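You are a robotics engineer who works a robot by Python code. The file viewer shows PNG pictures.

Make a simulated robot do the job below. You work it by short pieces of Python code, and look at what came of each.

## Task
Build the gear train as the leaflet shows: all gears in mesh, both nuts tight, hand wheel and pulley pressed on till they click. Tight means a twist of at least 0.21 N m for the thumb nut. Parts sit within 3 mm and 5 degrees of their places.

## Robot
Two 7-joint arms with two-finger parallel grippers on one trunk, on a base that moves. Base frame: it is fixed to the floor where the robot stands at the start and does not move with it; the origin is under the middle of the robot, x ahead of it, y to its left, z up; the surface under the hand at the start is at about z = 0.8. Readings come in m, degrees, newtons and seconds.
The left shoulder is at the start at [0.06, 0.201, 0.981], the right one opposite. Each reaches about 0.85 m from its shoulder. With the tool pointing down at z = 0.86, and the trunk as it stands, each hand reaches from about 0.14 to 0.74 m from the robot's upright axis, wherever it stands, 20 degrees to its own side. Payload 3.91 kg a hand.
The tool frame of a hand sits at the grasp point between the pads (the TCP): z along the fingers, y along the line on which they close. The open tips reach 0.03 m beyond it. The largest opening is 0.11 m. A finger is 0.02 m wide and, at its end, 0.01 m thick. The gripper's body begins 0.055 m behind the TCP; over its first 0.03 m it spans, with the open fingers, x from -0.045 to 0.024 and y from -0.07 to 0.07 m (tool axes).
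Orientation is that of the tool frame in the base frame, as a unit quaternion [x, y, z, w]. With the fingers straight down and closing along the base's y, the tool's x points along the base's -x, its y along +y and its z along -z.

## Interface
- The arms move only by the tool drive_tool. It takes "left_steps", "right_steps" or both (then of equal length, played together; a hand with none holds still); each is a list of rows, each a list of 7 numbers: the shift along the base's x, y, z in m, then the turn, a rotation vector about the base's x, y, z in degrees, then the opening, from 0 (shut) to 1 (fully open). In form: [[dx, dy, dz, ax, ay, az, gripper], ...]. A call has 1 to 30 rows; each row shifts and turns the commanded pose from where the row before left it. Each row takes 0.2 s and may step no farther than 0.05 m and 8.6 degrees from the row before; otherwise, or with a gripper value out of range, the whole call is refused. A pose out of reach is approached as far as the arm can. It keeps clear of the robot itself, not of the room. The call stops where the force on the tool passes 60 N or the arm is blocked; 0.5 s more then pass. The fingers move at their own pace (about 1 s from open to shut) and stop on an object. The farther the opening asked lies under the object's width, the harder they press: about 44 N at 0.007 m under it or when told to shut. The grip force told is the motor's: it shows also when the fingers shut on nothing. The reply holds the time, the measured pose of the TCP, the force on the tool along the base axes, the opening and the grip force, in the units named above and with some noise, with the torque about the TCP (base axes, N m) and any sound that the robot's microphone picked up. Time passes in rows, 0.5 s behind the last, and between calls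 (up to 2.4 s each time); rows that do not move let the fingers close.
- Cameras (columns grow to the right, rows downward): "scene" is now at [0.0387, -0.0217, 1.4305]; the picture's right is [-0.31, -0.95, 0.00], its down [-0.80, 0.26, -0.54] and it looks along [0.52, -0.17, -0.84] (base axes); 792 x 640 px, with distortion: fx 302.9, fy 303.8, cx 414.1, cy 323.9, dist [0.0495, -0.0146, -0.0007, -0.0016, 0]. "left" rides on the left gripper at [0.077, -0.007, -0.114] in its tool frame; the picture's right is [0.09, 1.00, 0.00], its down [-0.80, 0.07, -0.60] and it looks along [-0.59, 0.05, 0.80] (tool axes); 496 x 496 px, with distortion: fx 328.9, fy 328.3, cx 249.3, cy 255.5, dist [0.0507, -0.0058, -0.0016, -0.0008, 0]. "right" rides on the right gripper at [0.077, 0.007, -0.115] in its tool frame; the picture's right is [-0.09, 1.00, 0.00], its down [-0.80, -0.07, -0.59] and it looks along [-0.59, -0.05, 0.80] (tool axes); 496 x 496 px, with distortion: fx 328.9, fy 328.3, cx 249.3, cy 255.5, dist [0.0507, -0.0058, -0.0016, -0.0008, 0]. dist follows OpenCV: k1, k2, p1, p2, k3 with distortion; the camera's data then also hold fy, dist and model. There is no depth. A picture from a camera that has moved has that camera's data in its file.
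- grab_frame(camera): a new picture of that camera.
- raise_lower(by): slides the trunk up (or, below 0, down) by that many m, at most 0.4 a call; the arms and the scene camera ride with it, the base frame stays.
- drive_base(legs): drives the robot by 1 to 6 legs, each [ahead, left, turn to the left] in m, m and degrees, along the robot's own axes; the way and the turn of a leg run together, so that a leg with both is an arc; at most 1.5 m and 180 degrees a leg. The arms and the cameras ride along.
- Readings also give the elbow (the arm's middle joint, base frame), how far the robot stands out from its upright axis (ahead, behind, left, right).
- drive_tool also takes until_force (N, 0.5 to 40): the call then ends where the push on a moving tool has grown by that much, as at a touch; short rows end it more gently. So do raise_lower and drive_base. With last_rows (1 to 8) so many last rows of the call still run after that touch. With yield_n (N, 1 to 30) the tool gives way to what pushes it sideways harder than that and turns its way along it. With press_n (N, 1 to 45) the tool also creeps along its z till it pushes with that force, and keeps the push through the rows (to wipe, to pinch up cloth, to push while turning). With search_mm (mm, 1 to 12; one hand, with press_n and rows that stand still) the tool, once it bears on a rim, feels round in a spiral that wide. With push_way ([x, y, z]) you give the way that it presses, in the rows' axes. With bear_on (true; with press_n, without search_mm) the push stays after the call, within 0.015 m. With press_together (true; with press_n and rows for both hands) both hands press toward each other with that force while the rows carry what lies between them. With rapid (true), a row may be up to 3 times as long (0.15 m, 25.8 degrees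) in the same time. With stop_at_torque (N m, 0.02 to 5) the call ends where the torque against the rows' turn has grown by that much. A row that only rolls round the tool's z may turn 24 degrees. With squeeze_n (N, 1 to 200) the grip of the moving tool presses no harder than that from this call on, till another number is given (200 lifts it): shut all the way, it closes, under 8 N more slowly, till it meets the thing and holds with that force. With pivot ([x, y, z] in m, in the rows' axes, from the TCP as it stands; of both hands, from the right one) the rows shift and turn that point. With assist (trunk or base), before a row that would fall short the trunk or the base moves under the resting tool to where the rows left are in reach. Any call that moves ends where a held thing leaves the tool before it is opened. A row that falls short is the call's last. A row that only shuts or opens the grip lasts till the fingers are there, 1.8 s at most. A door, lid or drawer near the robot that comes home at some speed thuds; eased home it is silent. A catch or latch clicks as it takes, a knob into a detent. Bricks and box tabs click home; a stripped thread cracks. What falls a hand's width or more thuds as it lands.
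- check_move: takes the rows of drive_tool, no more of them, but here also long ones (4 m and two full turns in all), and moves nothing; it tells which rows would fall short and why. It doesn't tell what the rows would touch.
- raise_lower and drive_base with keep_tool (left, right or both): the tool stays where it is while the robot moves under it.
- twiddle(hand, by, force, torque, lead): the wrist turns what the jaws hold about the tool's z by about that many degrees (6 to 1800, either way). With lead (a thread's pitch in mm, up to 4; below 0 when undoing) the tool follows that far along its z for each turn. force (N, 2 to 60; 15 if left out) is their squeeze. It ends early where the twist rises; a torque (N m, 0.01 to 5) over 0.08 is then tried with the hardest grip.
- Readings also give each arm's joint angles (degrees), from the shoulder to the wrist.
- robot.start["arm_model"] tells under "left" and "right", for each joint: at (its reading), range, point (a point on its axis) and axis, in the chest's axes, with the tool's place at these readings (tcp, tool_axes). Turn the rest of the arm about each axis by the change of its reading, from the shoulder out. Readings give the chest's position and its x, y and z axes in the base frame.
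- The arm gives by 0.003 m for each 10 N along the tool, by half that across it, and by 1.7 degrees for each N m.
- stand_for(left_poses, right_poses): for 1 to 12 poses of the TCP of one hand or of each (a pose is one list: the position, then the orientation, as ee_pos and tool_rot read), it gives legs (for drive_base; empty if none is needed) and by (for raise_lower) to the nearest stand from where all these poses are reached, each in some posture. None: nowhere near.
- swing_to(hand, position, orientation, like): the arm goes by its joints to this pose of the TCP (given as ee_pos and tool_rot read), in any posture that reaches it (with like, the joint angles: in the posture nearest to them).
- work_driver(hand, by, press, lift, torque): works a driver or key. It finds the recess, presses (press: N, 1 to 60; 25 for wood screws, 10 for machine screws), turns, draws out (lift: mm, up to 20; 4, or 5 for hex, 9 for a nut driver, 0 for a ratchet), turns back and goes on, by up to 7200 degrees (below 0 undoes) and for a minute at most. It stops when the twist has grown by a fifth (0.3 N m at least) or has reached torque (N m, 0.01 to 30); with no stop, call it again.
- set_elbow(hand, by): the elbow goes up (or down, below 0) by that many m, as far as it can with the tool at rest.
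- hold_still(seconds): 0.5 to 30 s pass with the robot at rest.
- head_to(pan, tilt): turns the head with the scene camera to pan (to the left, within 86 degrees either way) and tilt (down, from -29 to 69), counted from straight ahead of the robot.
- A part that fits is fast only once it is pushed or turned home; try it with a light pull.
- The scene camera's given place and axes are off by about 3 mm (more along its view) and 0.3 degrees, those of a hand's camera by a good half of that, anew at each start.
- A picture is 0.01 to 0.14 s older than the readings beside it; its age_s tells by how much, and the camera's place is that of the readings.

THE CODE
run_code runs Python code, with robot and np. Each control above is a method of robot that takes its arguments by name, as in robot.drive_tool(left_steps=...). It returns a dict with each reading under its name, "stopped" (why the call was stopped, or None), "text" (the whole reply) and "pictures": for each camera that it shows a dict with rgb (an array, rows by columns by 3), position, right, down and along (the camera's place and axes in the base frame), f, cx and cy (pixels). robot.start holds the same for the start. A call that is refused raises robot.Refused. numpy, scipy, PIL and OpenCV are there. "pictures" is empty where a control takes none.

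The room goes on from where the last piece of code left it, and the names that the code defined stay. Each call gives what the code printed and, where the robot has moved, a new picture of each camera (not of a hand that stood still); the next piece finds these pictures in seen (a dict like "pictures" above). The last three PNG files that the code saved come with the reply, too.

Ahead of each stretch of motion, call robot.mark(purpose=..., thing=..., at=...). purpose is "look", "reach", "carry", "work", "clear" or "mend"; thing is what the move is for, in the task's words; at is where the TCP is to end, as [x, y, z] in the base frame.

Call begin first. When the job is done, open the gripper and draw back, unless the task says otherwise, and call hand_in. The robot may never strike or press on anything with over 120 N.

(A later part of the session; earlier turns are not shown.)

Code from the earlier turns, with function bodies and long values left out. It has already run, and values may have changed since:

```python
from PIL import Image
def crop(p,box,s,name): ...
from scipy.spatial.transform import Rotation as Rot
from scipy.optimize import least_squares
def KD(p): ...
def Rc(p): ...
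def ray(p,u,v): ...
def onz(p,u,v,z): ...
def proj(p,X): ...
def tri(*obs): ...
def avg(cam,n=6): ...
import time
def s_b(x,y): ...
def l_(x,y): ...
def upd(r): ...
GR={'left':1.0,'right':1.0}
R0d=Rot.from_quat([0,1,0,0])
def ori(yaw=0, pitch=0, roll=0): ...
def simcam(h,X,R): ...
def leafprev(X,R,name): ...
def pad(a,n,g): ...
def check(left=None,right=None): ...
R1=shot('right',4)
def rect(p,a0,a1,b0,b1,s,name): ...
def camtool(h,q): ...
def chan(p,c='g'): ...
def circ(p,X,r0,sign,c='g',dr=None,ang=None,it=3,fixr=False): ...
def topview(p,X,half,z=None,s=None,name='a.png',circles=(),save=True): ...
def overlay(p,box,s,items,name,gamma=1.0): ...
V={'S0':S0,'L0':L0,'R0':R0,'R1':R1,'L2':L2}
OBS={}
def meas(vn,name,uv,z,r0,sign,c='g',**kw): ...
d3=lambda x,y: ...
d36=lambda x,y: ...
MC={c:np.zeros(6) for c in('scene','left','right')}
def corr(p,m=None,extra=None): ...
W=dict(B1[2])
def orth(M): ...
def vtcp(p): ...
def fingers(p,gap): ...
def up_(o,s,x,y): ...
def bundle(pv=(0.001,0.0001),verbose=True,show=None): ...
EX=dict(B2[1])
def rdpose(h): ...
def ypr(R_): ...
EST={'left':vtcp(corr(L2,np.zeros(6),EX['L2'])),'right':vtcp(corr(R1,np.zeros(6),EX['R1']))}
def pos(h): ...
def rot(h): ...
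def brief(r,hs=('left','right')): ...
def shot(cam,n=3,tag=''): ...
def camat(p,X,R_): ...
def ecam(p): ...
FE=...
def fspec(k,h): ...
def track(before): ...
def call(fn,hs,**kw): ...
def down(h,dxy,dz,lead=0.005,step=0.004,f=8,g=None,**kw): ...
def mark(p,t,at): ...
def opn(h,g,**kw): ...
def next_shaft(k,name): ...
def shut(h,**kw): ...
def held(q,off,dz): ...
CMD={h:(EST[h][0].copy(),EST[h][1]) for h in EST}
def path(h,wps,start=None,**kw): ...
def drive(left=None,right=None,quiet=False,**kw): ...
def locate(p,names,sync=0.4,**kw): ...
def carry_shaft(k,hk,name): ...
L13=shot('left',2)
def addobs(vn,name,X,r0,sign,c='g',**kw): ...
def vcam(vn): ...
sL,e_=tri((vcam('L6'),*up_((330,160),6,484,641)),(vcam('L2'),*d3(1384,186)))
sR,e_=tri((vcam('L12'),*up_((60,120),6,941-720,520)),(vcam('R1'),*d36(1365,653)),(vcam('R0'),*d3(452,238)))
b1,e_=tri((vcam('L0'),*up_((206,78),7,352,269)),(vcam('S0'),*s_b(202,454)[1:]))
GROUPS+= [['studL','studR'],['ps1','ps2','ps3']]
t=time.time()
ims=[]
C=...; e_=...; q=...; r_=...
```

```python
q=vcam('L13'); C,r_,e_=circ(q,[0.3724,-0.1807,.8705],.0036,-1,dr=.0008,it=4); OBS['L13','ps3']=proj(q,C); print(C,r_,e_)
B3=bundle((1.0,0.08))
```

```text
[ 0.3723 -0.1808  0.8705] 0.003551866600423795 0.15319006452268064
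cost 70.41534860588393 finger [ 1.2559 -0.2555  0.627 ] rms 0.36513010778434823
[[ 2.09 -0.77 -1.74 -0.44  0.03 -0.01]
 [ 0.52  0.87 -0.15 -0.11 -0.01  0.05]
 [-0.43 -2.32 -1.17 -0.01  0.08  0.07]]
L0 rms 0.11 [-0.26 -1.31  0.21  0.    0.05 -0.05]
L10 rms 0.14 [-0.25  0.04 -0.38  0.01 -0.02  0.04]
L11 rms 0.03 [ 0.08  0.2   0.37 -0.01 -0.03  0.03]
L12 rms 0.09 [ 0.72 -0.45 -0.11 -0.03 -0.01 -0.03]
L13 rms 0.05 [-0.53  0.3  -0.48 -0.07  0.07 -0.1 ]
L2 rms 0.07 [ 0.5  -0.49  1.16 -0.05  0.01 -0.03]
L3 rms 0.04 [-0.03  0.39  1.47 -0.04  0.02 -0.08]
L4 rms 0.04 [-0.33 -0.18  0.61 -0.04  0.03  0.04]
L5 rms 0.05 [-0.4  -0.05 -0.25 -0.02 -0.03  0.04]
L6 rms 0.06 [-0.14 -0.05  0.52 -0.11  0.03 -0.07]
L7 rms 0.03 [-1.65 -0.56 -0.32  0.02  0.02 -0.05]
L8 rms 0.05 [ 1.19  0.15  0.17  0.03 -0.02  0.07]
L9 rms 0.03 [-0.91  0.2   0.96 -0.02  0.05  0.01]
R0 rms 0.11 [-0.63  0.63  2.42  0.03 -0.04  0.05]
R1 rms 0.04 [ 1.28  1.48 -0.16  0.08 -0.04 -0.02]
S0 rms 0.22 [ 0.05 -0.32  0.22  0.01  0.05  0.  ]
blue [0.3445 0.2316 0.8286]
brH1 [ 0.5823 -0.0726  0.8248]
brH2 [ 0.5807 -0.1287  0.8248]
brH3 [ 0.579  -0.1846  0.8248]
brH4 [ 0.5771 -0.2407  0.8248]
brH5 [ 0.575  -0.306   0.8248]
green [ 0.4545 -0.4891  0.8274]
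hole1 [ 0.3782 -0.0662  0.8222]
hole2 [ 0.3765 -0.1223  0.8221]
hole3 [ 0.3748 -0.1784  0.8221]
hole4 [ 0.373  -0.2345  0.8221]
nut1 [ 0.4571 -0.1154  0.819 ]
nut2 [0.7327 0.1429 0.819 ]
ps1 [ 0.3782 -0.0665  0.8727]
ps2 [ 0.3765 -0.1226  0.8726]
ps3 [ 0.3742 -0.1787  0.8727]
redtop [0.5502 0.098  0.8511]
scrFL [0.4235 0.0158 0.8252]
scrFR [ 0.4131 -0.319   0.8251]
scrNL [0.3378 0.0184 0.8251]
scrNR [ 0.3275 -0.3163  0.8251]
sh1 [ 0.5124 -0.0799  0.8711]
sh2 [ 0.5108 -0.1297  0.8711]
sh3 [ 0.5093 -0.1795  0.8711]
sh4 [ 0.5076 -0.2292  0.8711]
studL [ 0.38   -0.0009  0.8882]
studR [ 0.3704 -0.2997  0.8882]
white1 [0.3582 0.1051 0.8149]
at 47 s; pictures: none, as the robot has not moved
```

```python
old={h:EST[h][0].copy() for h in EST}
MC.update(B3[0]); W.update(B3[2]); EX=dict(B3[1])
bs=[]
for vn,p in V.items():
    if p['cam']!='scene':
        p['est']=vtcp(corr(p,np.zeros(6),EX[vn]))
        if 'rd' in p: bs.append(np.r_[(p['est'][0]-p['rd'][0])*1000,np.degrees((p['est'][1]*p['rd'][1].inv()).as_rotvec())])
print(np.round(bs,2)); BIAS={'left':np.mean(bs,0)[:3]/1000,'right':np.array([0,.001,.001])}
EST['left']=L13['est']; EST['right']=R1['est']
for h in EST: CMD[h]=(CMD[h][0]+(EST[h][0]-old[h]),CMD[h][1])
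CMD['left']=(EST['left'][0].copy(),CMD['left'][1])
def track(before):
    for h in before:
        X,R_=EST[h]; now=rdpose(h); dr=now[0]-before[h][0]; dR=now[1]*before[h][1].inv()
        X=X+dr; R_=dR*R_; g=min(0.8,np.linalg.norm(dr)/0.1+dR.magnitude()/1)
        EST[h]=(X+g*(now[0]+BIAS[h]-X),Rot.from_rotvec(g*(now[1]*R_.inv()).as_rotvec())*R_)
print(EST,BIAS)
for z in(.839,.842,.845): print(z,onz(vcam('S0'),*s_b(418,579)[1:],z),circ(vcam('L5'),onz(vcam('L5'),*up_((396,0),7,645,180),z),.0052,1,dr=.0015))
print(tri((vcam('L0'),*up_((206,78),7,352,269)),(vcam('S0'),*s_b(202,454)[1:])))
q=vcam('L5'); overlay(q,(396,0,496,70),10,[([.3008,.0308,.842],.0105),([.3008,.0308,.8045],.0105)],'a.png',.7)
q=vcam('L0'); overlay(q,(180,0,380,140),7,[([.4465,.164,.842],.0105),([.4465,.164,.8045],.0105),(W['white1'],.01),([*W['white1'][:2],.8045],.01)],'b.png',.7)
```

```text
[[-0.38  0.44  2.76  0.08 -0.    0.02]
 [-0.62  0.81  2.67 -0.04  0.02 -0.01]
 [-1.09 -0.15  0.78 -0.08  0.03  0.1 ]
 [-0.09 -0.35  1.95 -0.06  0.    0.07]
 [ 0.13  0.99  2.43 -0.03  0.02 -0.12]
 [ 0.18  0.4   1.48 -0.    0.07 -0.04]
 [-1.03  1.62  1.79 -0.07 -0.01  0.06]
 [ 0.44  0.32  1.91  0.09  0.03  0.1 ]
 [-0.74  0.42  3.01 -0.02  0.11 -0.02]
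 [-1.86  0.03  1.6  -0.01 -0.03 -0.08]
 [-0.32  0.93  2.67  0.03  0.14 -0.1 ]]
{'left': (array([ 0.3741, -0.2346,  0.8731]), Rotation.from_matrix(array([[-1.    , -0.0003, -0.0025],
                            [-0.0003,  1.    ,  0.0045],
                            [ 0.0025,  0.0045, -1.    ]]))), 'right': (array([ 0.3091, -0.4988,  1.051 ]), Rotation.from_matrix(array([[-1.    , -0.0032,  0.001 ],
                            [-0.0032,  1.    , -0.0028],
                            [-0.001 , -0.0028, -1.    ]])))} {'left': array([-0.0005,  0.0005,  0.0021]), 'right': array([0.   , 0.001, 0.001])}
0.839 [0.302  0.0309 0.839 ] (array([0.3008, 0.0325, 0.839 ]), np.float64(0.005261088095588774), 0.13960352904580603)
0.842 [0.3007 0.0306 0.842 ] (array([0.3008, 0.0308, 0.842 ]), np.float64(0.005173991237718545), 0.13902872910745595)
0.845 [0.2993 0.0303 0.845 ] (array([0.3008, 0.029 , 0.845 ]), np.float64(0.005086799639261595), 0.1382311861684152)
(array([0.4462, 0.163 , 0.8399]), [0.0011279987992348086, 0.0011279987992347546])
at 47 s; pictures: a.png, b.png
```

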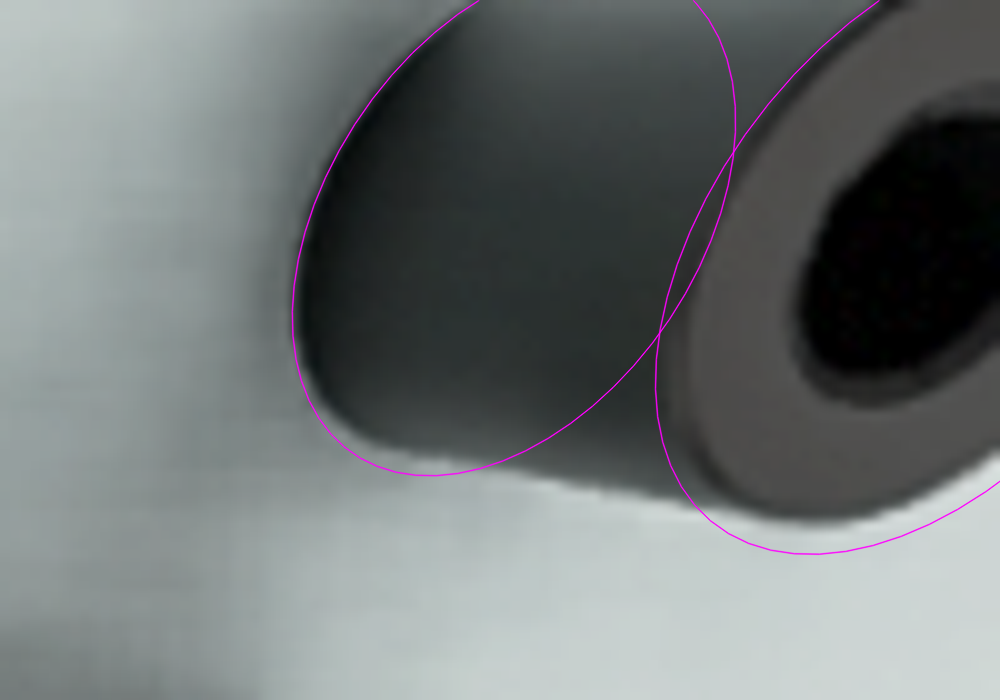

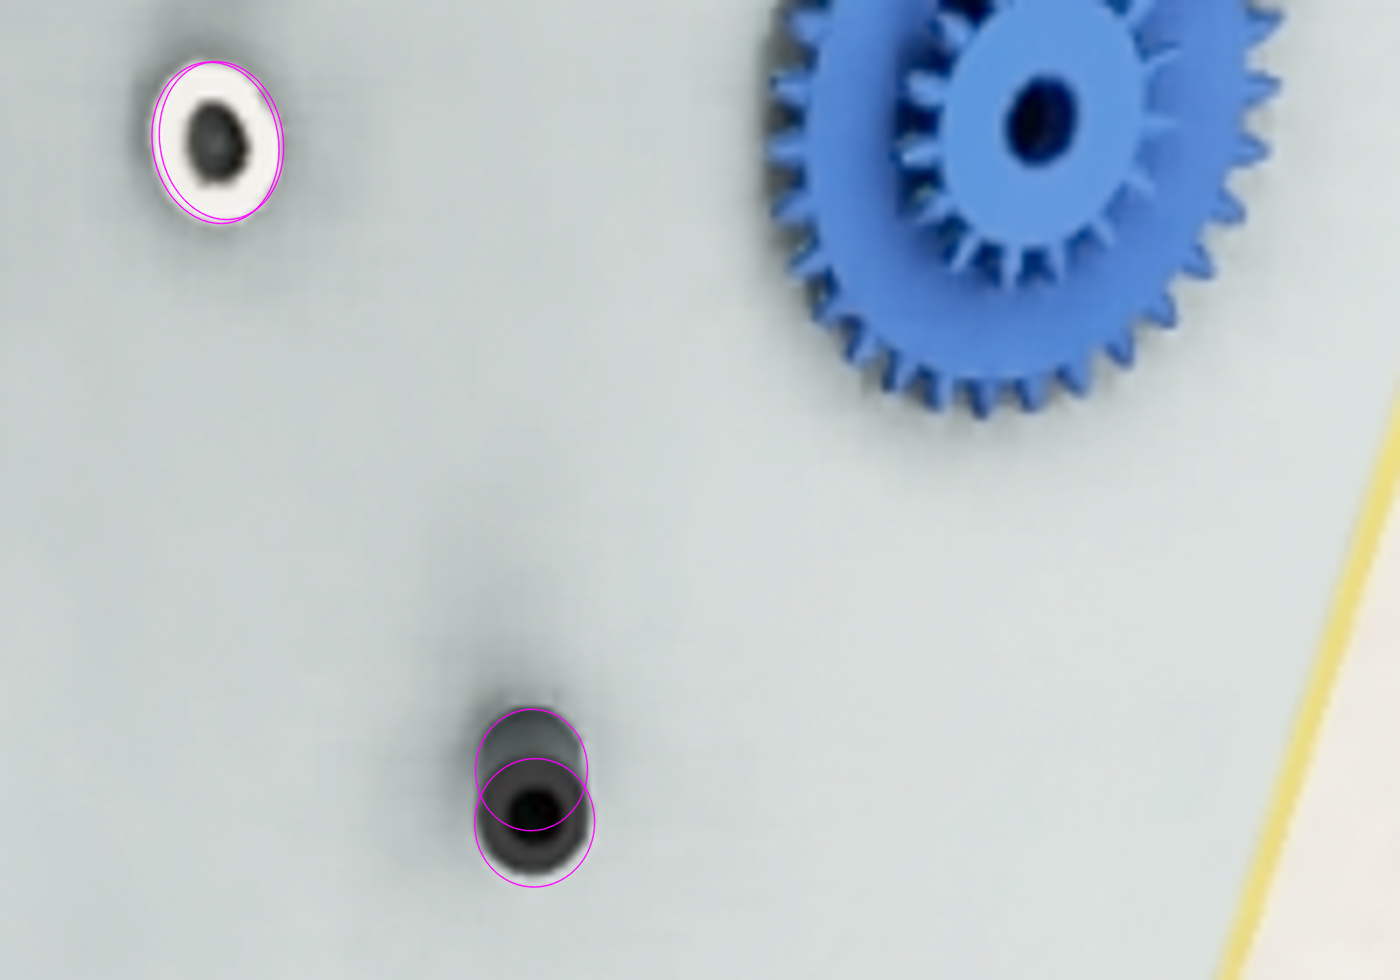

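```python
ZT=0.804
W['slv2']=np.array([.3005,.0308,.841]); W['slv1']=np.array([.4455,.1635,.841])
p0=CMD['left'][0]; s=W['slv2']
rows=path('left',[([p0[0],p0[1],0.932],ori(0),0.25),([s[0],s[1],0.925],ori(0),0.35),([s[0],s[1],0.848],ori(0),0.35)],r=0.03,vmax=0.03)
mark('clear','fourth shaft',p0+[0,0,.05]); opn('left',0.25,quiet=True)
rows=path('left',[([p0[0],p0[1],0.932],ori(0),0.25),([s[0],s[1],0.925],ori(0),0.35),([s[0],s[1],0.848],ori(0),0.35)],r=0.03,vmax=0.03)
mark('reach','black sleeve',[s[0],s[1],.848]); r=drive(rows)
L14=shot('left',3); q=ecam(L14)
overlay(q,(170,130,330,290),6,[(s,.01),(s,.0053),([s[0],s[1],ZT],.01)],'a.png',0.6)
```

```text
cmd [-73.6 265.4 -25.1] read [-72.5 267.8 -24.8] est [0.3003 0.0306 0.8482] [-0.02  0.14  0.12] CMD [0.3005 0.0308 0.848 ] [-0.  0. -0.]
left t 51.4 pos [0.3008, 0.03, 0.846] ypr [0.   0.11 0.11] F [-0.4, 0.7, -0.2] M [0.0, -0.02, -0.01] gap 0.0379 gf 0.0
   cam-tcp [0.3004 0.0307 0.8479] [-0.    0.15 -0.02] | minus est [ 0.1  0.1 -0.3] | minus read [-0.4  0.7  1.9]
at 51 s; pictures: scene, left, a.png
```

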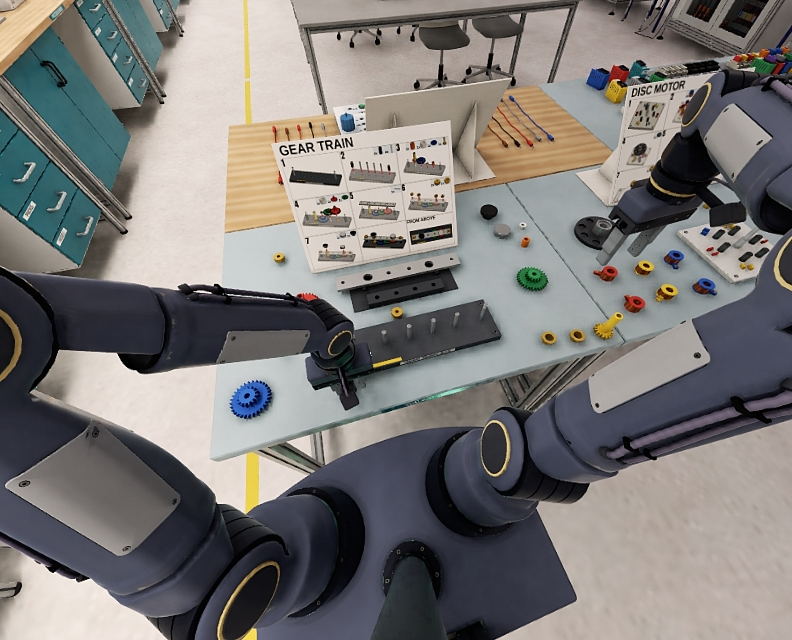

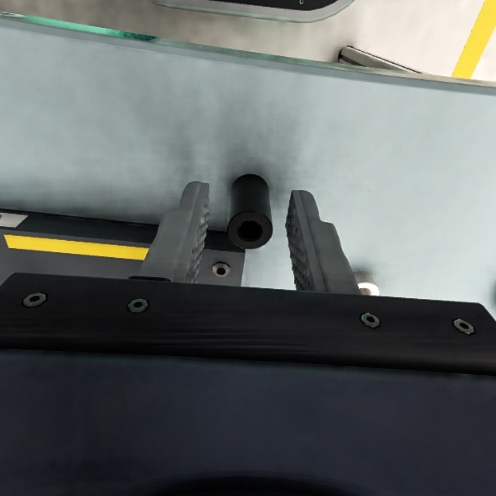

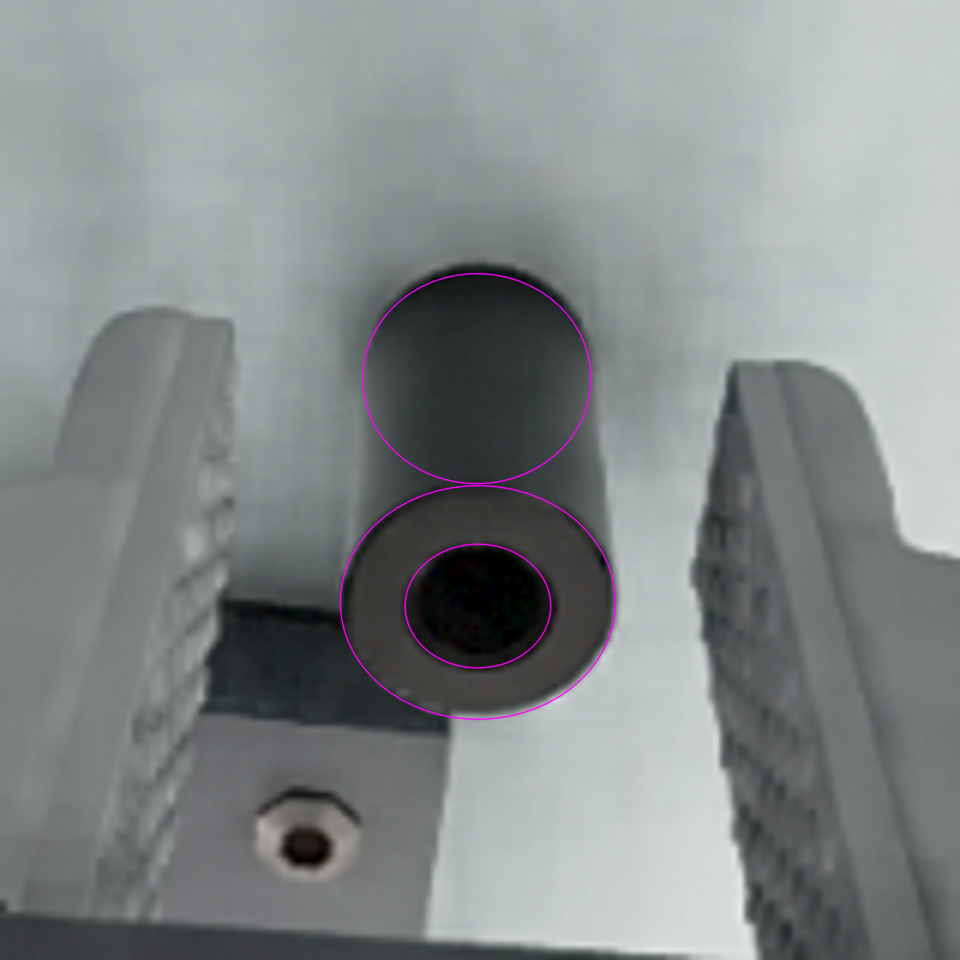

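```python
shut('left'); p0=pos('left'); zg=p0[2]
La=shot('left',2); q=ecam(La); C,r_,e_=circ(q,[p0[0],p0[1],.841],.0094,1,dr=.0012,ang=range(-60,61,4)); 
C2,r2,e2=circ(q,[p0[0],p0[1],.8405],.0052,1,dr=.001); print((C2-p0)*1000,r2,e2)
off=np.array([(C2-p0)[0],0]); s=W['studR']
mark('carry','black sleeve',[s[0],s[1],.866])
c=CMD['left'][0]
rows=path('left',[([c[0],c[1],0.935],ori(0)),([s[0]-off[0],s[1],0.965],ori(0)),([s[0]-off[0],s[1],0.941],ori(0))],r=0.04,vmax=0.033)
check(rows); r=drive(rows)
Lb=shot('left',2); q=locate(Lb,['scrFR','scrNR'])
Xb=held(q,off,ZT-zg)
overlay(q,(170,90,330,260),6,[(s,.003),([s[0],s[1],.8222],.005),([s[0],s[1],.885],.005),(held(q,off,.841-zg),.01),(Xb,.01)],'a.png',0.6); print(off,(s-Xb)*1000)
```

```text
left t 52.3 pos [0.3008, 0.0304, 0.8465] ypr [ 0.   -0.34  0.  ] F [0.24, 0.26, -0.23] M [0.03, 0.0, -0.01] gap 0.0181 gf 44.0
   cam-tcp [0.2991 0.0313 0.8486] [ 0.06 -0.36 -0.09] | minus est [-1.2  0.3 -0.1] | minus read [-1.7  0.9  2.1]
[ 0.7369 -0.3126 -8.2044] 0.005487257002660356 0.1115024533540218
16 rows: every row is in reach
   cmd [  69.2 -330.5   93. ] read [  69.  -330.7   92.2] est [ 0.3693 -0.2998  0.9408] [-0.   -0.22  0.12] CMD [ 0.3697 -0.2997  0.941 ] [0. 0. 0.]
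left t 55.9 pos [0.3698, -0.3003, 0.9387] ypr [-0.   -0.23  0.11] F [-0.3, -0.3, -0.6] M [-0.05, -0.02, 0.0] gap 0.0181 gf 44.8
   cam-tcp [ 0.3692 -0.301   0.9397] [ 0.04 -0.23  0.13] | minus est [-0.1 -1.2 -1.1] | minus read [-0.6 -0.7  1. ]
    scrFR off mm [1.66 0.46] r 0.87 fit 0.27 res px [-0.34 -0.15]
    scrNR off mm [ 0.87 -0.11] r 2.52 fit 0.05 res px [0.25 0.08]
    pose corr [-0.58 -0.2  -1.7   0.    0.02 -0.11] -> [ 0.3687 -0.3     0.9391] [-0.11 -0.21  0.12]
[0.0007 0.    ] [ 0.7968  0.2346 -6.1976]
at 56 s; pictures: scene, left, a.png
```

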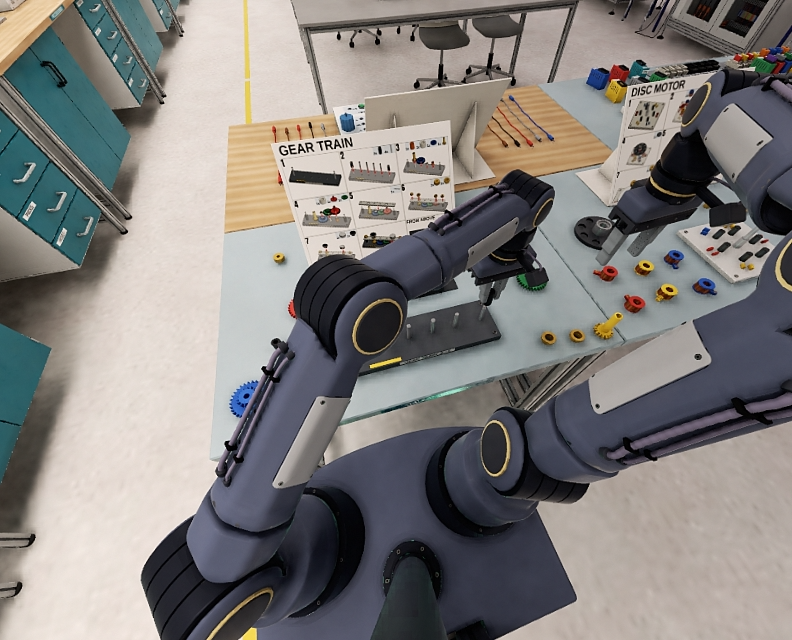

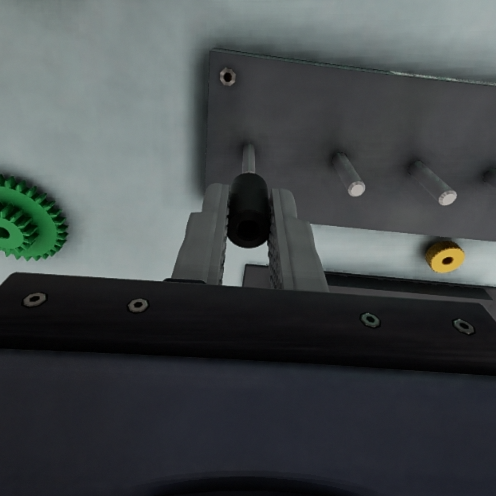

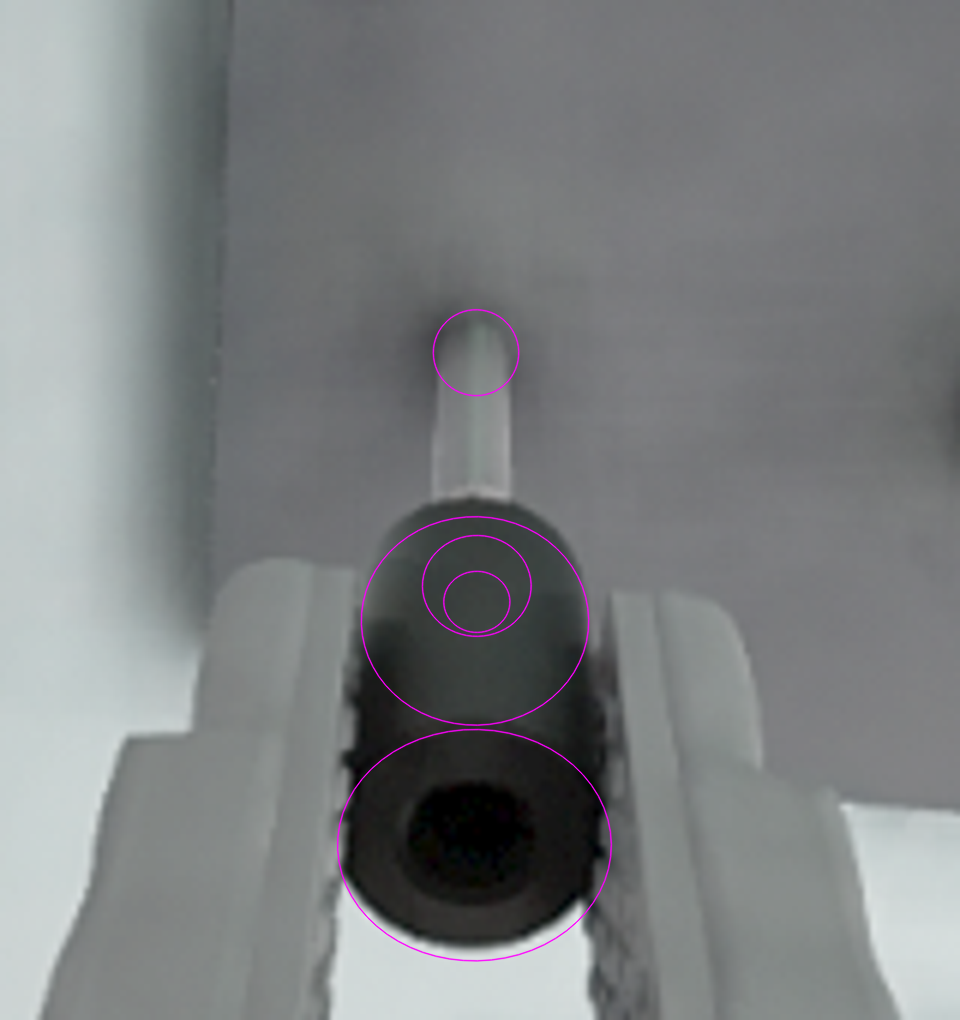

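```python
FE={'ps':(.0036,-1,'g'),'stud':(.0029,-1,'g'),**FE}
def locate(p,names,sync=0.4,sp=(1.2,0.10),extra=(),store=None,quiet=False):
    h=p['cam']; p.setdefault('est0',p['est']); X0,R0_=p['est0']; p['est']=p['est0']
    for rnd in range(2):
        q=ecam(p); ob=[]
        for k in names:
            u=proj(q,W[k])
            if not(6<u[0]<490 and 6<u[1]<280): continue
            r0,sg,c=fspec(k,h); C,r_,e_=circ(q,W[k],r0,sg,c,dr=max(.0016,r0*.3) if rnd==0 else max(.0009,r0*.12),it=4)
            if abs(r_-r0)>max(.00045,r0*.06) or e_>0.4:
                if rnd: print('    rejected',k,round(r_*1000,2),round(e_,2))
                continue
            ob.append((k,W[k],proj(q,C),C,r_,e_))
        for k,X,uv in extra: ob.append((k,np.array(X),np.array(uv),onz(q,*uv,X[2]),0,0))
        if not ob: print('no features'); return q
        Xs=np.array([o[1] for o in ob]); U=np.array([o[2] for o in ob])
        ps=lambda x:(X0+x[:3]/1000,Rot.from_rotvec(np.radians(x[3:]))*R0_)
        f=lambda x:np.r_[((np.atleast_2d(proj(camat(p,*ps(x)),Xs))-U)/0.3).ravel(),x[:3]/sp[0],x[3:]/sp[1]]
        s=least_squares(f,np.zeros(6),loss='soft_l1',f_scale=2); p['est']=ps(s.x)
    if store:
        V[store]=p
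        for o in ob: OBS[store,o[0]]=o[2]
    res=np.atleast_2d(proj(ecam(p),Xs))-U
    print('    ',' | '.join('%s r%.2f f%.2f %s'%(o[0],o[4]*1000,o[5],np.round(e2,2)) for o,e2 in zip(ob,res)))
    print('    pose corr',np.round(s.x,2),'->',p['est'][0],ypr(p['est'][1]))
    if sync is not None:
        EST[h]=p['est']; X,R_=CMD[h]; CMD[h]=(X+sync*(EST[h][0]-X),Rot.from_rotvec(0.5*sync*(EST[h][1]*R_.inv()).as_rotvec())*R_)
    return ecam(p)
Lb['est']=(np.array([0.3693,-0.2998,0.9408]),rdpose('left')[1]); CMD['left']=(np.array([0.3697,-0.2997,0.941]),ori(0))
q=locate(Lb,['scrNR','ps3','ps2','nut1'],store='Lb'); ZT=0.802; off=np.array([-.0003,0])
Xb=held(q,off,ZT-zg)
overlay(q,(170,90,330,260),6,[([s[0],s[1],.8222],.004),([s[0],s[1],.869],.0045),(held(q,off,.841-zg),.01),(Xb,.01)],'a.png',0.6); print(off,(s-Xb)*1000)
```

```text
scrNR r2.50 f0.05 [0.03 0.05] | ps3 r3.68 f0.23 [ 0.07 -0.13] | nut1 r13.93 f0.14 [-0.13  0.04]
    pose corr [-0.7   0.12 -1.25 -0.03 -0.01 -0.01] -> [ 0.3686 -0.2997  0.9396] [-0.01 -0.23  0.08]
[-0.0003  0.    ] [ 1.9493 -0.0458 -4.6264]
at 56 s; pictures: a.png
```

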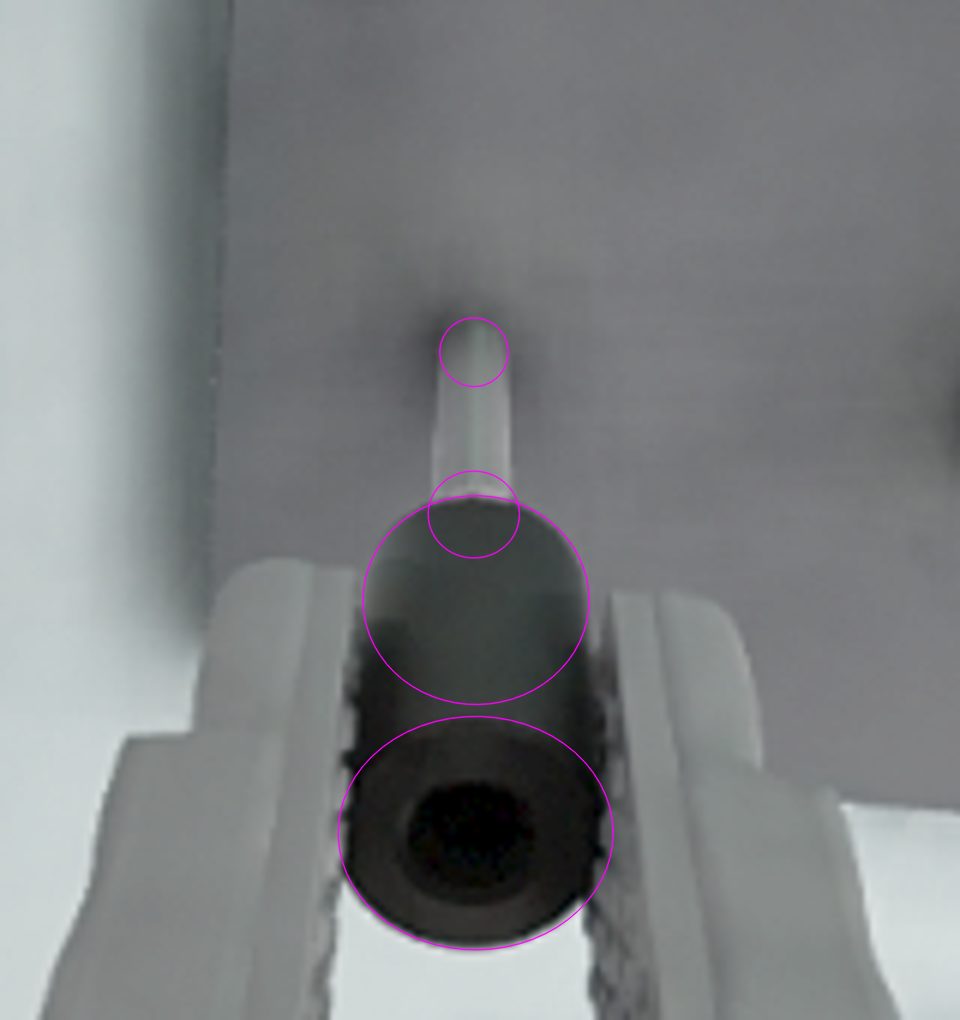

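```python
r=down('left',[.002,0],0.079,lead=0.003,step=0.005,f=6)
```

```text
cmd [  2.   0. -79.] read [  2.3  -0.5 -72.8] est [ 0.3714 -0.3003  0.8677] [-0.   -0.23 -0.01] CMD [ 0.3713 -0.2997  0.8677] [-0.   -0.05  0.02]
STOPPED: stopped in row 18 (left hand): the force on the tool changed by as much as was asked; the commanded pose now lies on the row's line, as far along as the tool got
left t 60.2 pos [0.3721, -0.3008, 0.8659] ypr [ 0.   -0.23  0.  ] F [0.0, -0.2, 0.6] M [-0.01, -0.03, 0.04] gap 0.0181 gf 44.2
  | stopped in row 18 (left hand): the force on the tool changed by as much as was asked; the commanded pose now lies on the row's line, as far along as the tool got
at 60 s; pictures: scene, left
```

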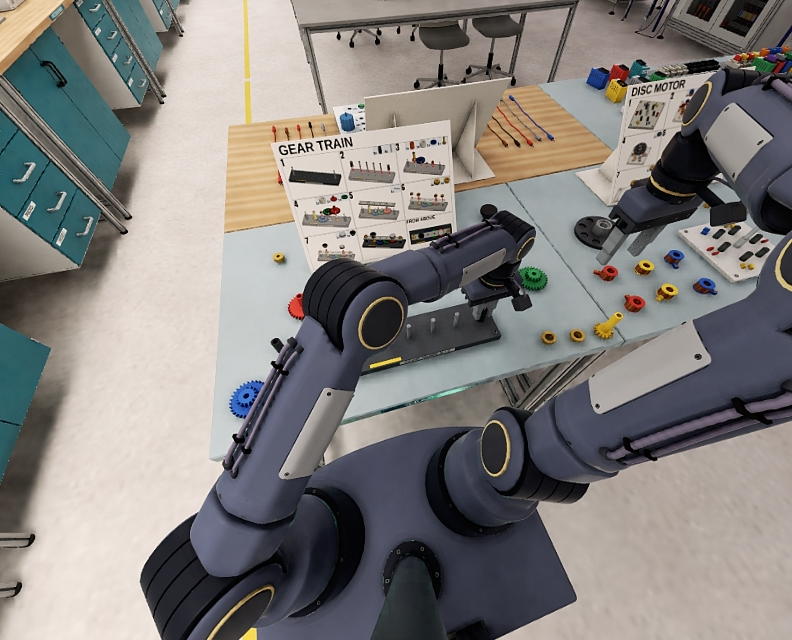

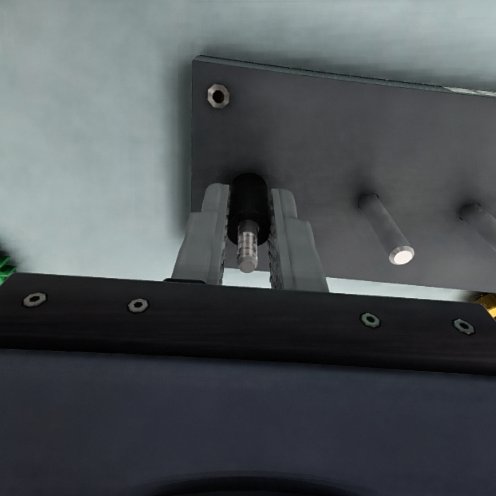

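```python
Lc=shot('left',2); V['Lc']=Lc
def goto(h,s,zg,g,thing,ztop=0.935,gopen=None,prev='part',yaw=0,r=0.03,vmax=0.033,other=None):
    c=CMD[h][0]
    if gopen is not None: mark('clear',prev,[c[0],c[1],ztop]); opn(h,gopen,quiet=True)
    mark('reach',thing,[s[0],s[1],zg])
    rows=path(h,[([c[0],c[1],ztop],None,GR[h]),([s[0],s[1],max(ztop-0.01,zg+.03)],ori(yaw),g),([s[0],s[1],zg],ori(yaw),g)],r=r,vmax=vmax)
    a={h:rows}
    if other: a.update(other)
    return drive(**a)
s=W['slv1']; r=goto('left',s,0.848,0.35,'second black sleeve',ztop=0.945,gopen=0.3,prev='black sleeve')
Ld=shot('left',2); q=ecam(Ld)
C2,r2,e2=circ(q,s,.0094,-1,dr=.0015); print(C2,r2,e2,(C2-pos('left'))*1000)
overlay(q,(170,130,330,290),6,[(s,.01),(s,.0053),([s[0],s[1],ZT],.01)],'a.png',0.6)
```

```text
cam-tcp [ 0.3735 -0.2996  0.8682] [ 0.12 -0.22  0.06] | minus est [2.1 0.6 0.5] | minus read [1.4 1.2 2.3]
   cmd [ 74.2 463.2 -19.7] read [ 73.9 464.5 -19.3] est [0.4447 0.1651 0.8494] [-0.12 -0.34  0.11] CMD [0.4455 0.1635 0.848 ] [ 0.  0. -0.]
left t 65.7 pos [0.4452, 0.1646, 0.8474] ypr [-0.11 -0.34  0.11] F [0.2, 0.0, 0.9] M [0.01, -0.02, -0.01] gap 0.0374 gf 0.0
   cam-tcp [0.4442 0.1645 0.8492] [ 0.07 -0.28  0.07] | minus est [-0.5 -0.6 -0.2] | minus read [-1.  -0.1  1.8]
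[0.4455 0.1652 0.841 ] 0.009840817571616912 0.24143893830061755 [ 0.8513  0.1136 -8.4293]
at 66 s; pictures: scene, left, a.png
```

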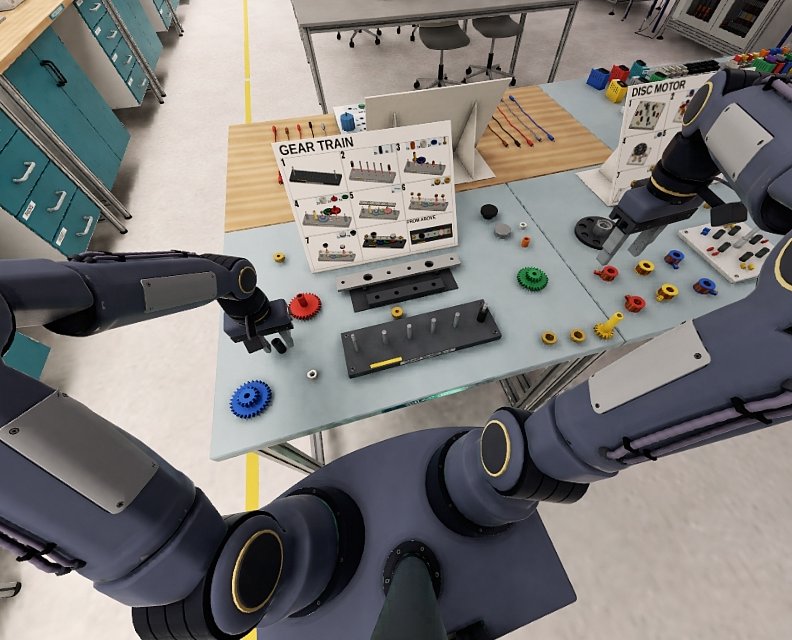

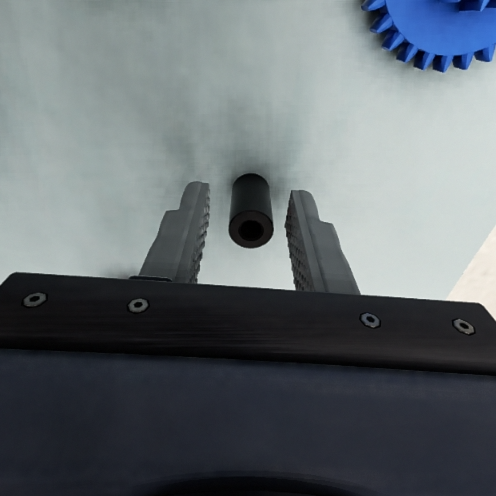

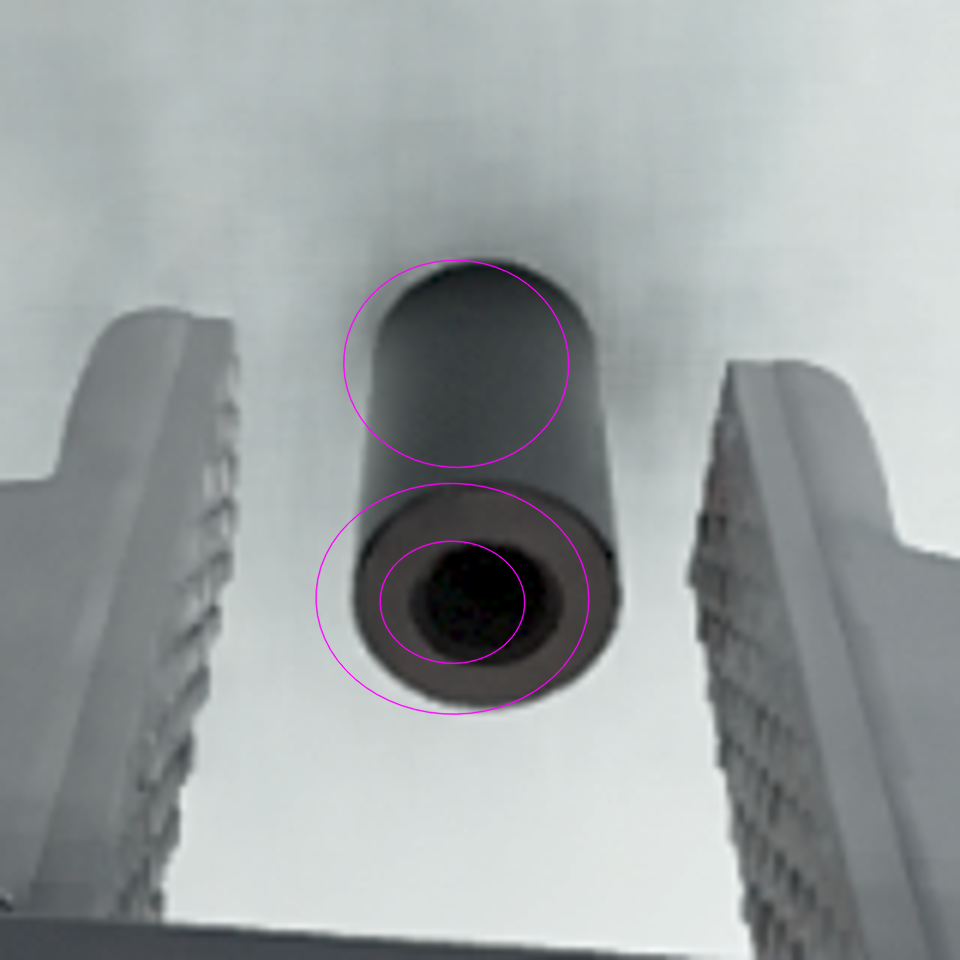

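```python
drive([[0,0.0004,0,0,0,0,0.25],[0,0,0,0,0,0,0]]); p0=pos('left'); zg=p0[2]
La=shot('left',2); q=ecam(La); Cb,r_,e_=circ(q,[p0[0],p0[1],ZT+.0005],.0099,1,dr=.002,ang=range(130,231,4),fixr=True); print((Cb-p0)*1000,e_)
off=(rot('left')*R0d.inv()).inv().apply(Cb-p0)[:2]; print(off)
s=W['studL']; mark('carry','second black sleeve',[s[0],s[1],.868]); c=CMD['left'][0]
r=drive(path('left',[([c[0],c[1],0.935],ori(0)),([s[0]-off[0],s[1],0.965],ori(0)),([s[0]-off[0],s[1],0.943],ori(0))],r=0.04,vmax=0.03))
Lb=shot('left',2); q=locate(Lb,['scrNL','ps1','ps2','nut1','white1'][:4],store='Le')
Xb=held(q,off,ZT-zg)
overlay(q,(170,90,330,260),6,[([s[0],s[1],.8222],.004),(held(q,off,.841-zg),.01),(Xb,.01)],'a.png',0.6); print(off,(s-Xb)*1000)
```

```text
cmd [0.  0.4 0. ] read [ 0.1 -0.9 -0.7] est [0.4448 0.1642 0.8487] [-0.12 -0.23  0.11] CMD [0.4455 0.1639 0.848 ] [ 0.  0. -0.]
left t 66.9 pos [0.4453, 0.1637, 0.8467] ypr [-0.11 -0.23  0.11] F [-0.7, 0.2, -0.4] M [-0.03, 0.01, -0.01] gap 0.0185 gf 43.7
   cam-tcp [0.4443 0.1651 0.8493] [ 0.08 -0.2   0.14] | minus est [-0.5  0.9  0.6] | minus read [-1.   1.4  2.6]
[ -0.1537  -0.2111 -46.2302] 0.04516514615050678
[-0.0003 -0.0003]
   cmd [ -65.1 -164.8   95. ] read [ -63.1 -164.4   95.2] est [ 0.3817 -0.0002  0.944 ] [ 0.   -0.11 -0.11] CMD [ 0.3804 -0.0009  0.943 ] [0. 0. 0.]
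left t 69.7 pos [0.3822, -0.0007, 0.9419] ypr [ 0.   -0.11 -0.11] F [0.4, -1.1, 0.2] M [-0.02, -0.01, -0.02] gap 0.0185 gf 44.2
   cam-tcp [ 0.3834 -0.0006  0.9438] [ 0.07 -0.16  0.  ] | minus est [ 1.7 -0.4 -0.2] | minus read [1.2 0.1 1.9]
    rejected ps1 4.89 0.09
    rejected ps2 4.29 0.2
     scrNL r2.52 f0.04 [-0.03  0.01] | nut1 r13.95 f0.12 [0.01 0.02]
    pose corr [ 0.83 -0.54  0.04 -0.01 -0.01  0.01] -> [ 0.3825 -0.0007  0.944 ] [ 0.01 -0.13 -0.12]
[-0.0003 -0.0003] [-2.2787  0.2839 -9.0975]
at 70 s; pictures: scene, left, a.png
```

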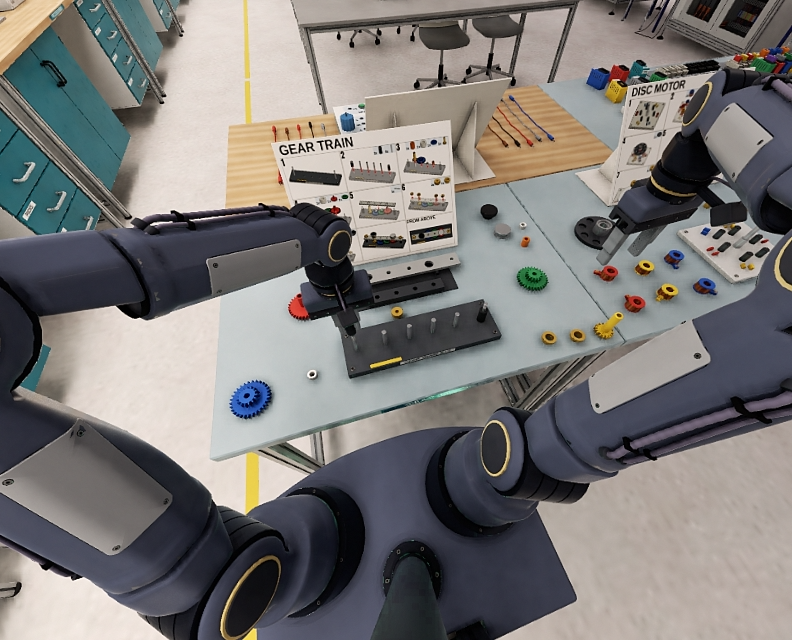

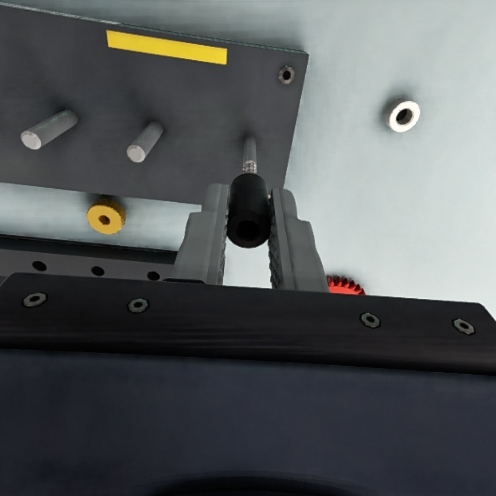

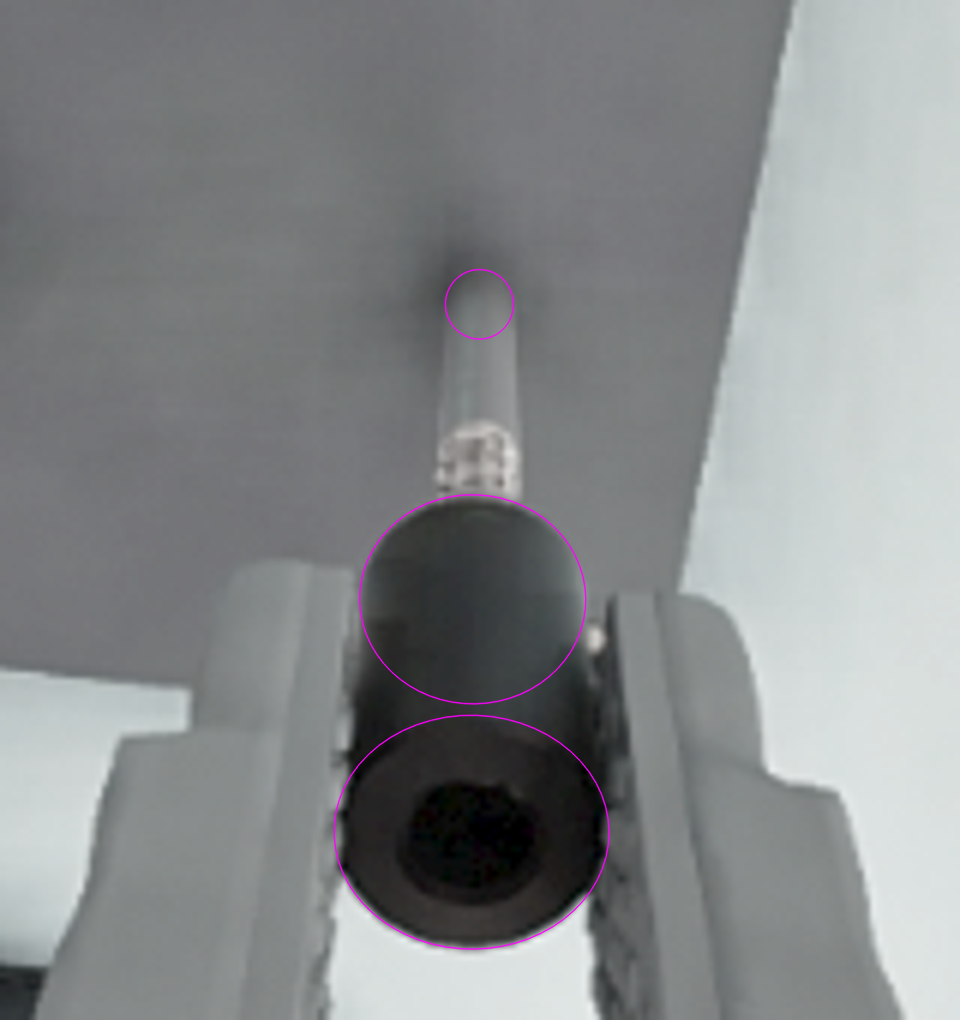

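```python
r=down('left',[-.002,.0002],0.083,lead=0.005,step=0.005,f=6)
Lc=shot('left',2); V['Lf']=Lc
# study the gears from pictures already taken
a=topview(vcam('R1'),[.268,-.553,.814],.032,name='a.png')
b=topview(vcam('L0'),[*W['blue'][:2],.814],.05,name='b.png')
c=topview(vcam('L0'),[*W['redtop'][:2],.814],.05,name='c.png')
```

```text
cmd [ -2.    0.2 -83. ] read [ -3.1   0.8 -28. ] est [0.3792 0.0002 0.916 ] [ 0.12 -0.81 -0.12] CMD [ 0.3792 -0.0006  0.916 ] [ 0.   -0.03 -0.02]
STOPPED: stopped in row 9 (left hand): the force on the tool changed by as much as was asked; the commanded pose now lies on the row's line, as far along as the tool got
left t 71.9 pos [0.3791, 0.0001, 0.9139] ypr [ 0.12 -0.8  -0.12] F [3.0, 0.3, 0.5] M [0.03, -0.08, 0.01] gap 0.0185 gf 43.6
  | stopped in row 9 (left hand): the force on the tool changed by as much as was asked; the commanded pose now lies on the row's line, as far along as the tool got
   cam-tcp [ 0.3794 -0.0008  0.9168] [ 0.1  -0.77 -0.14] | minus est [ 0.2 -1.1  0.8] | minus read [ 0.3 -0.9  2.9]
at 72 s; pictures: scene, left, a.png, b.png, c.png
```

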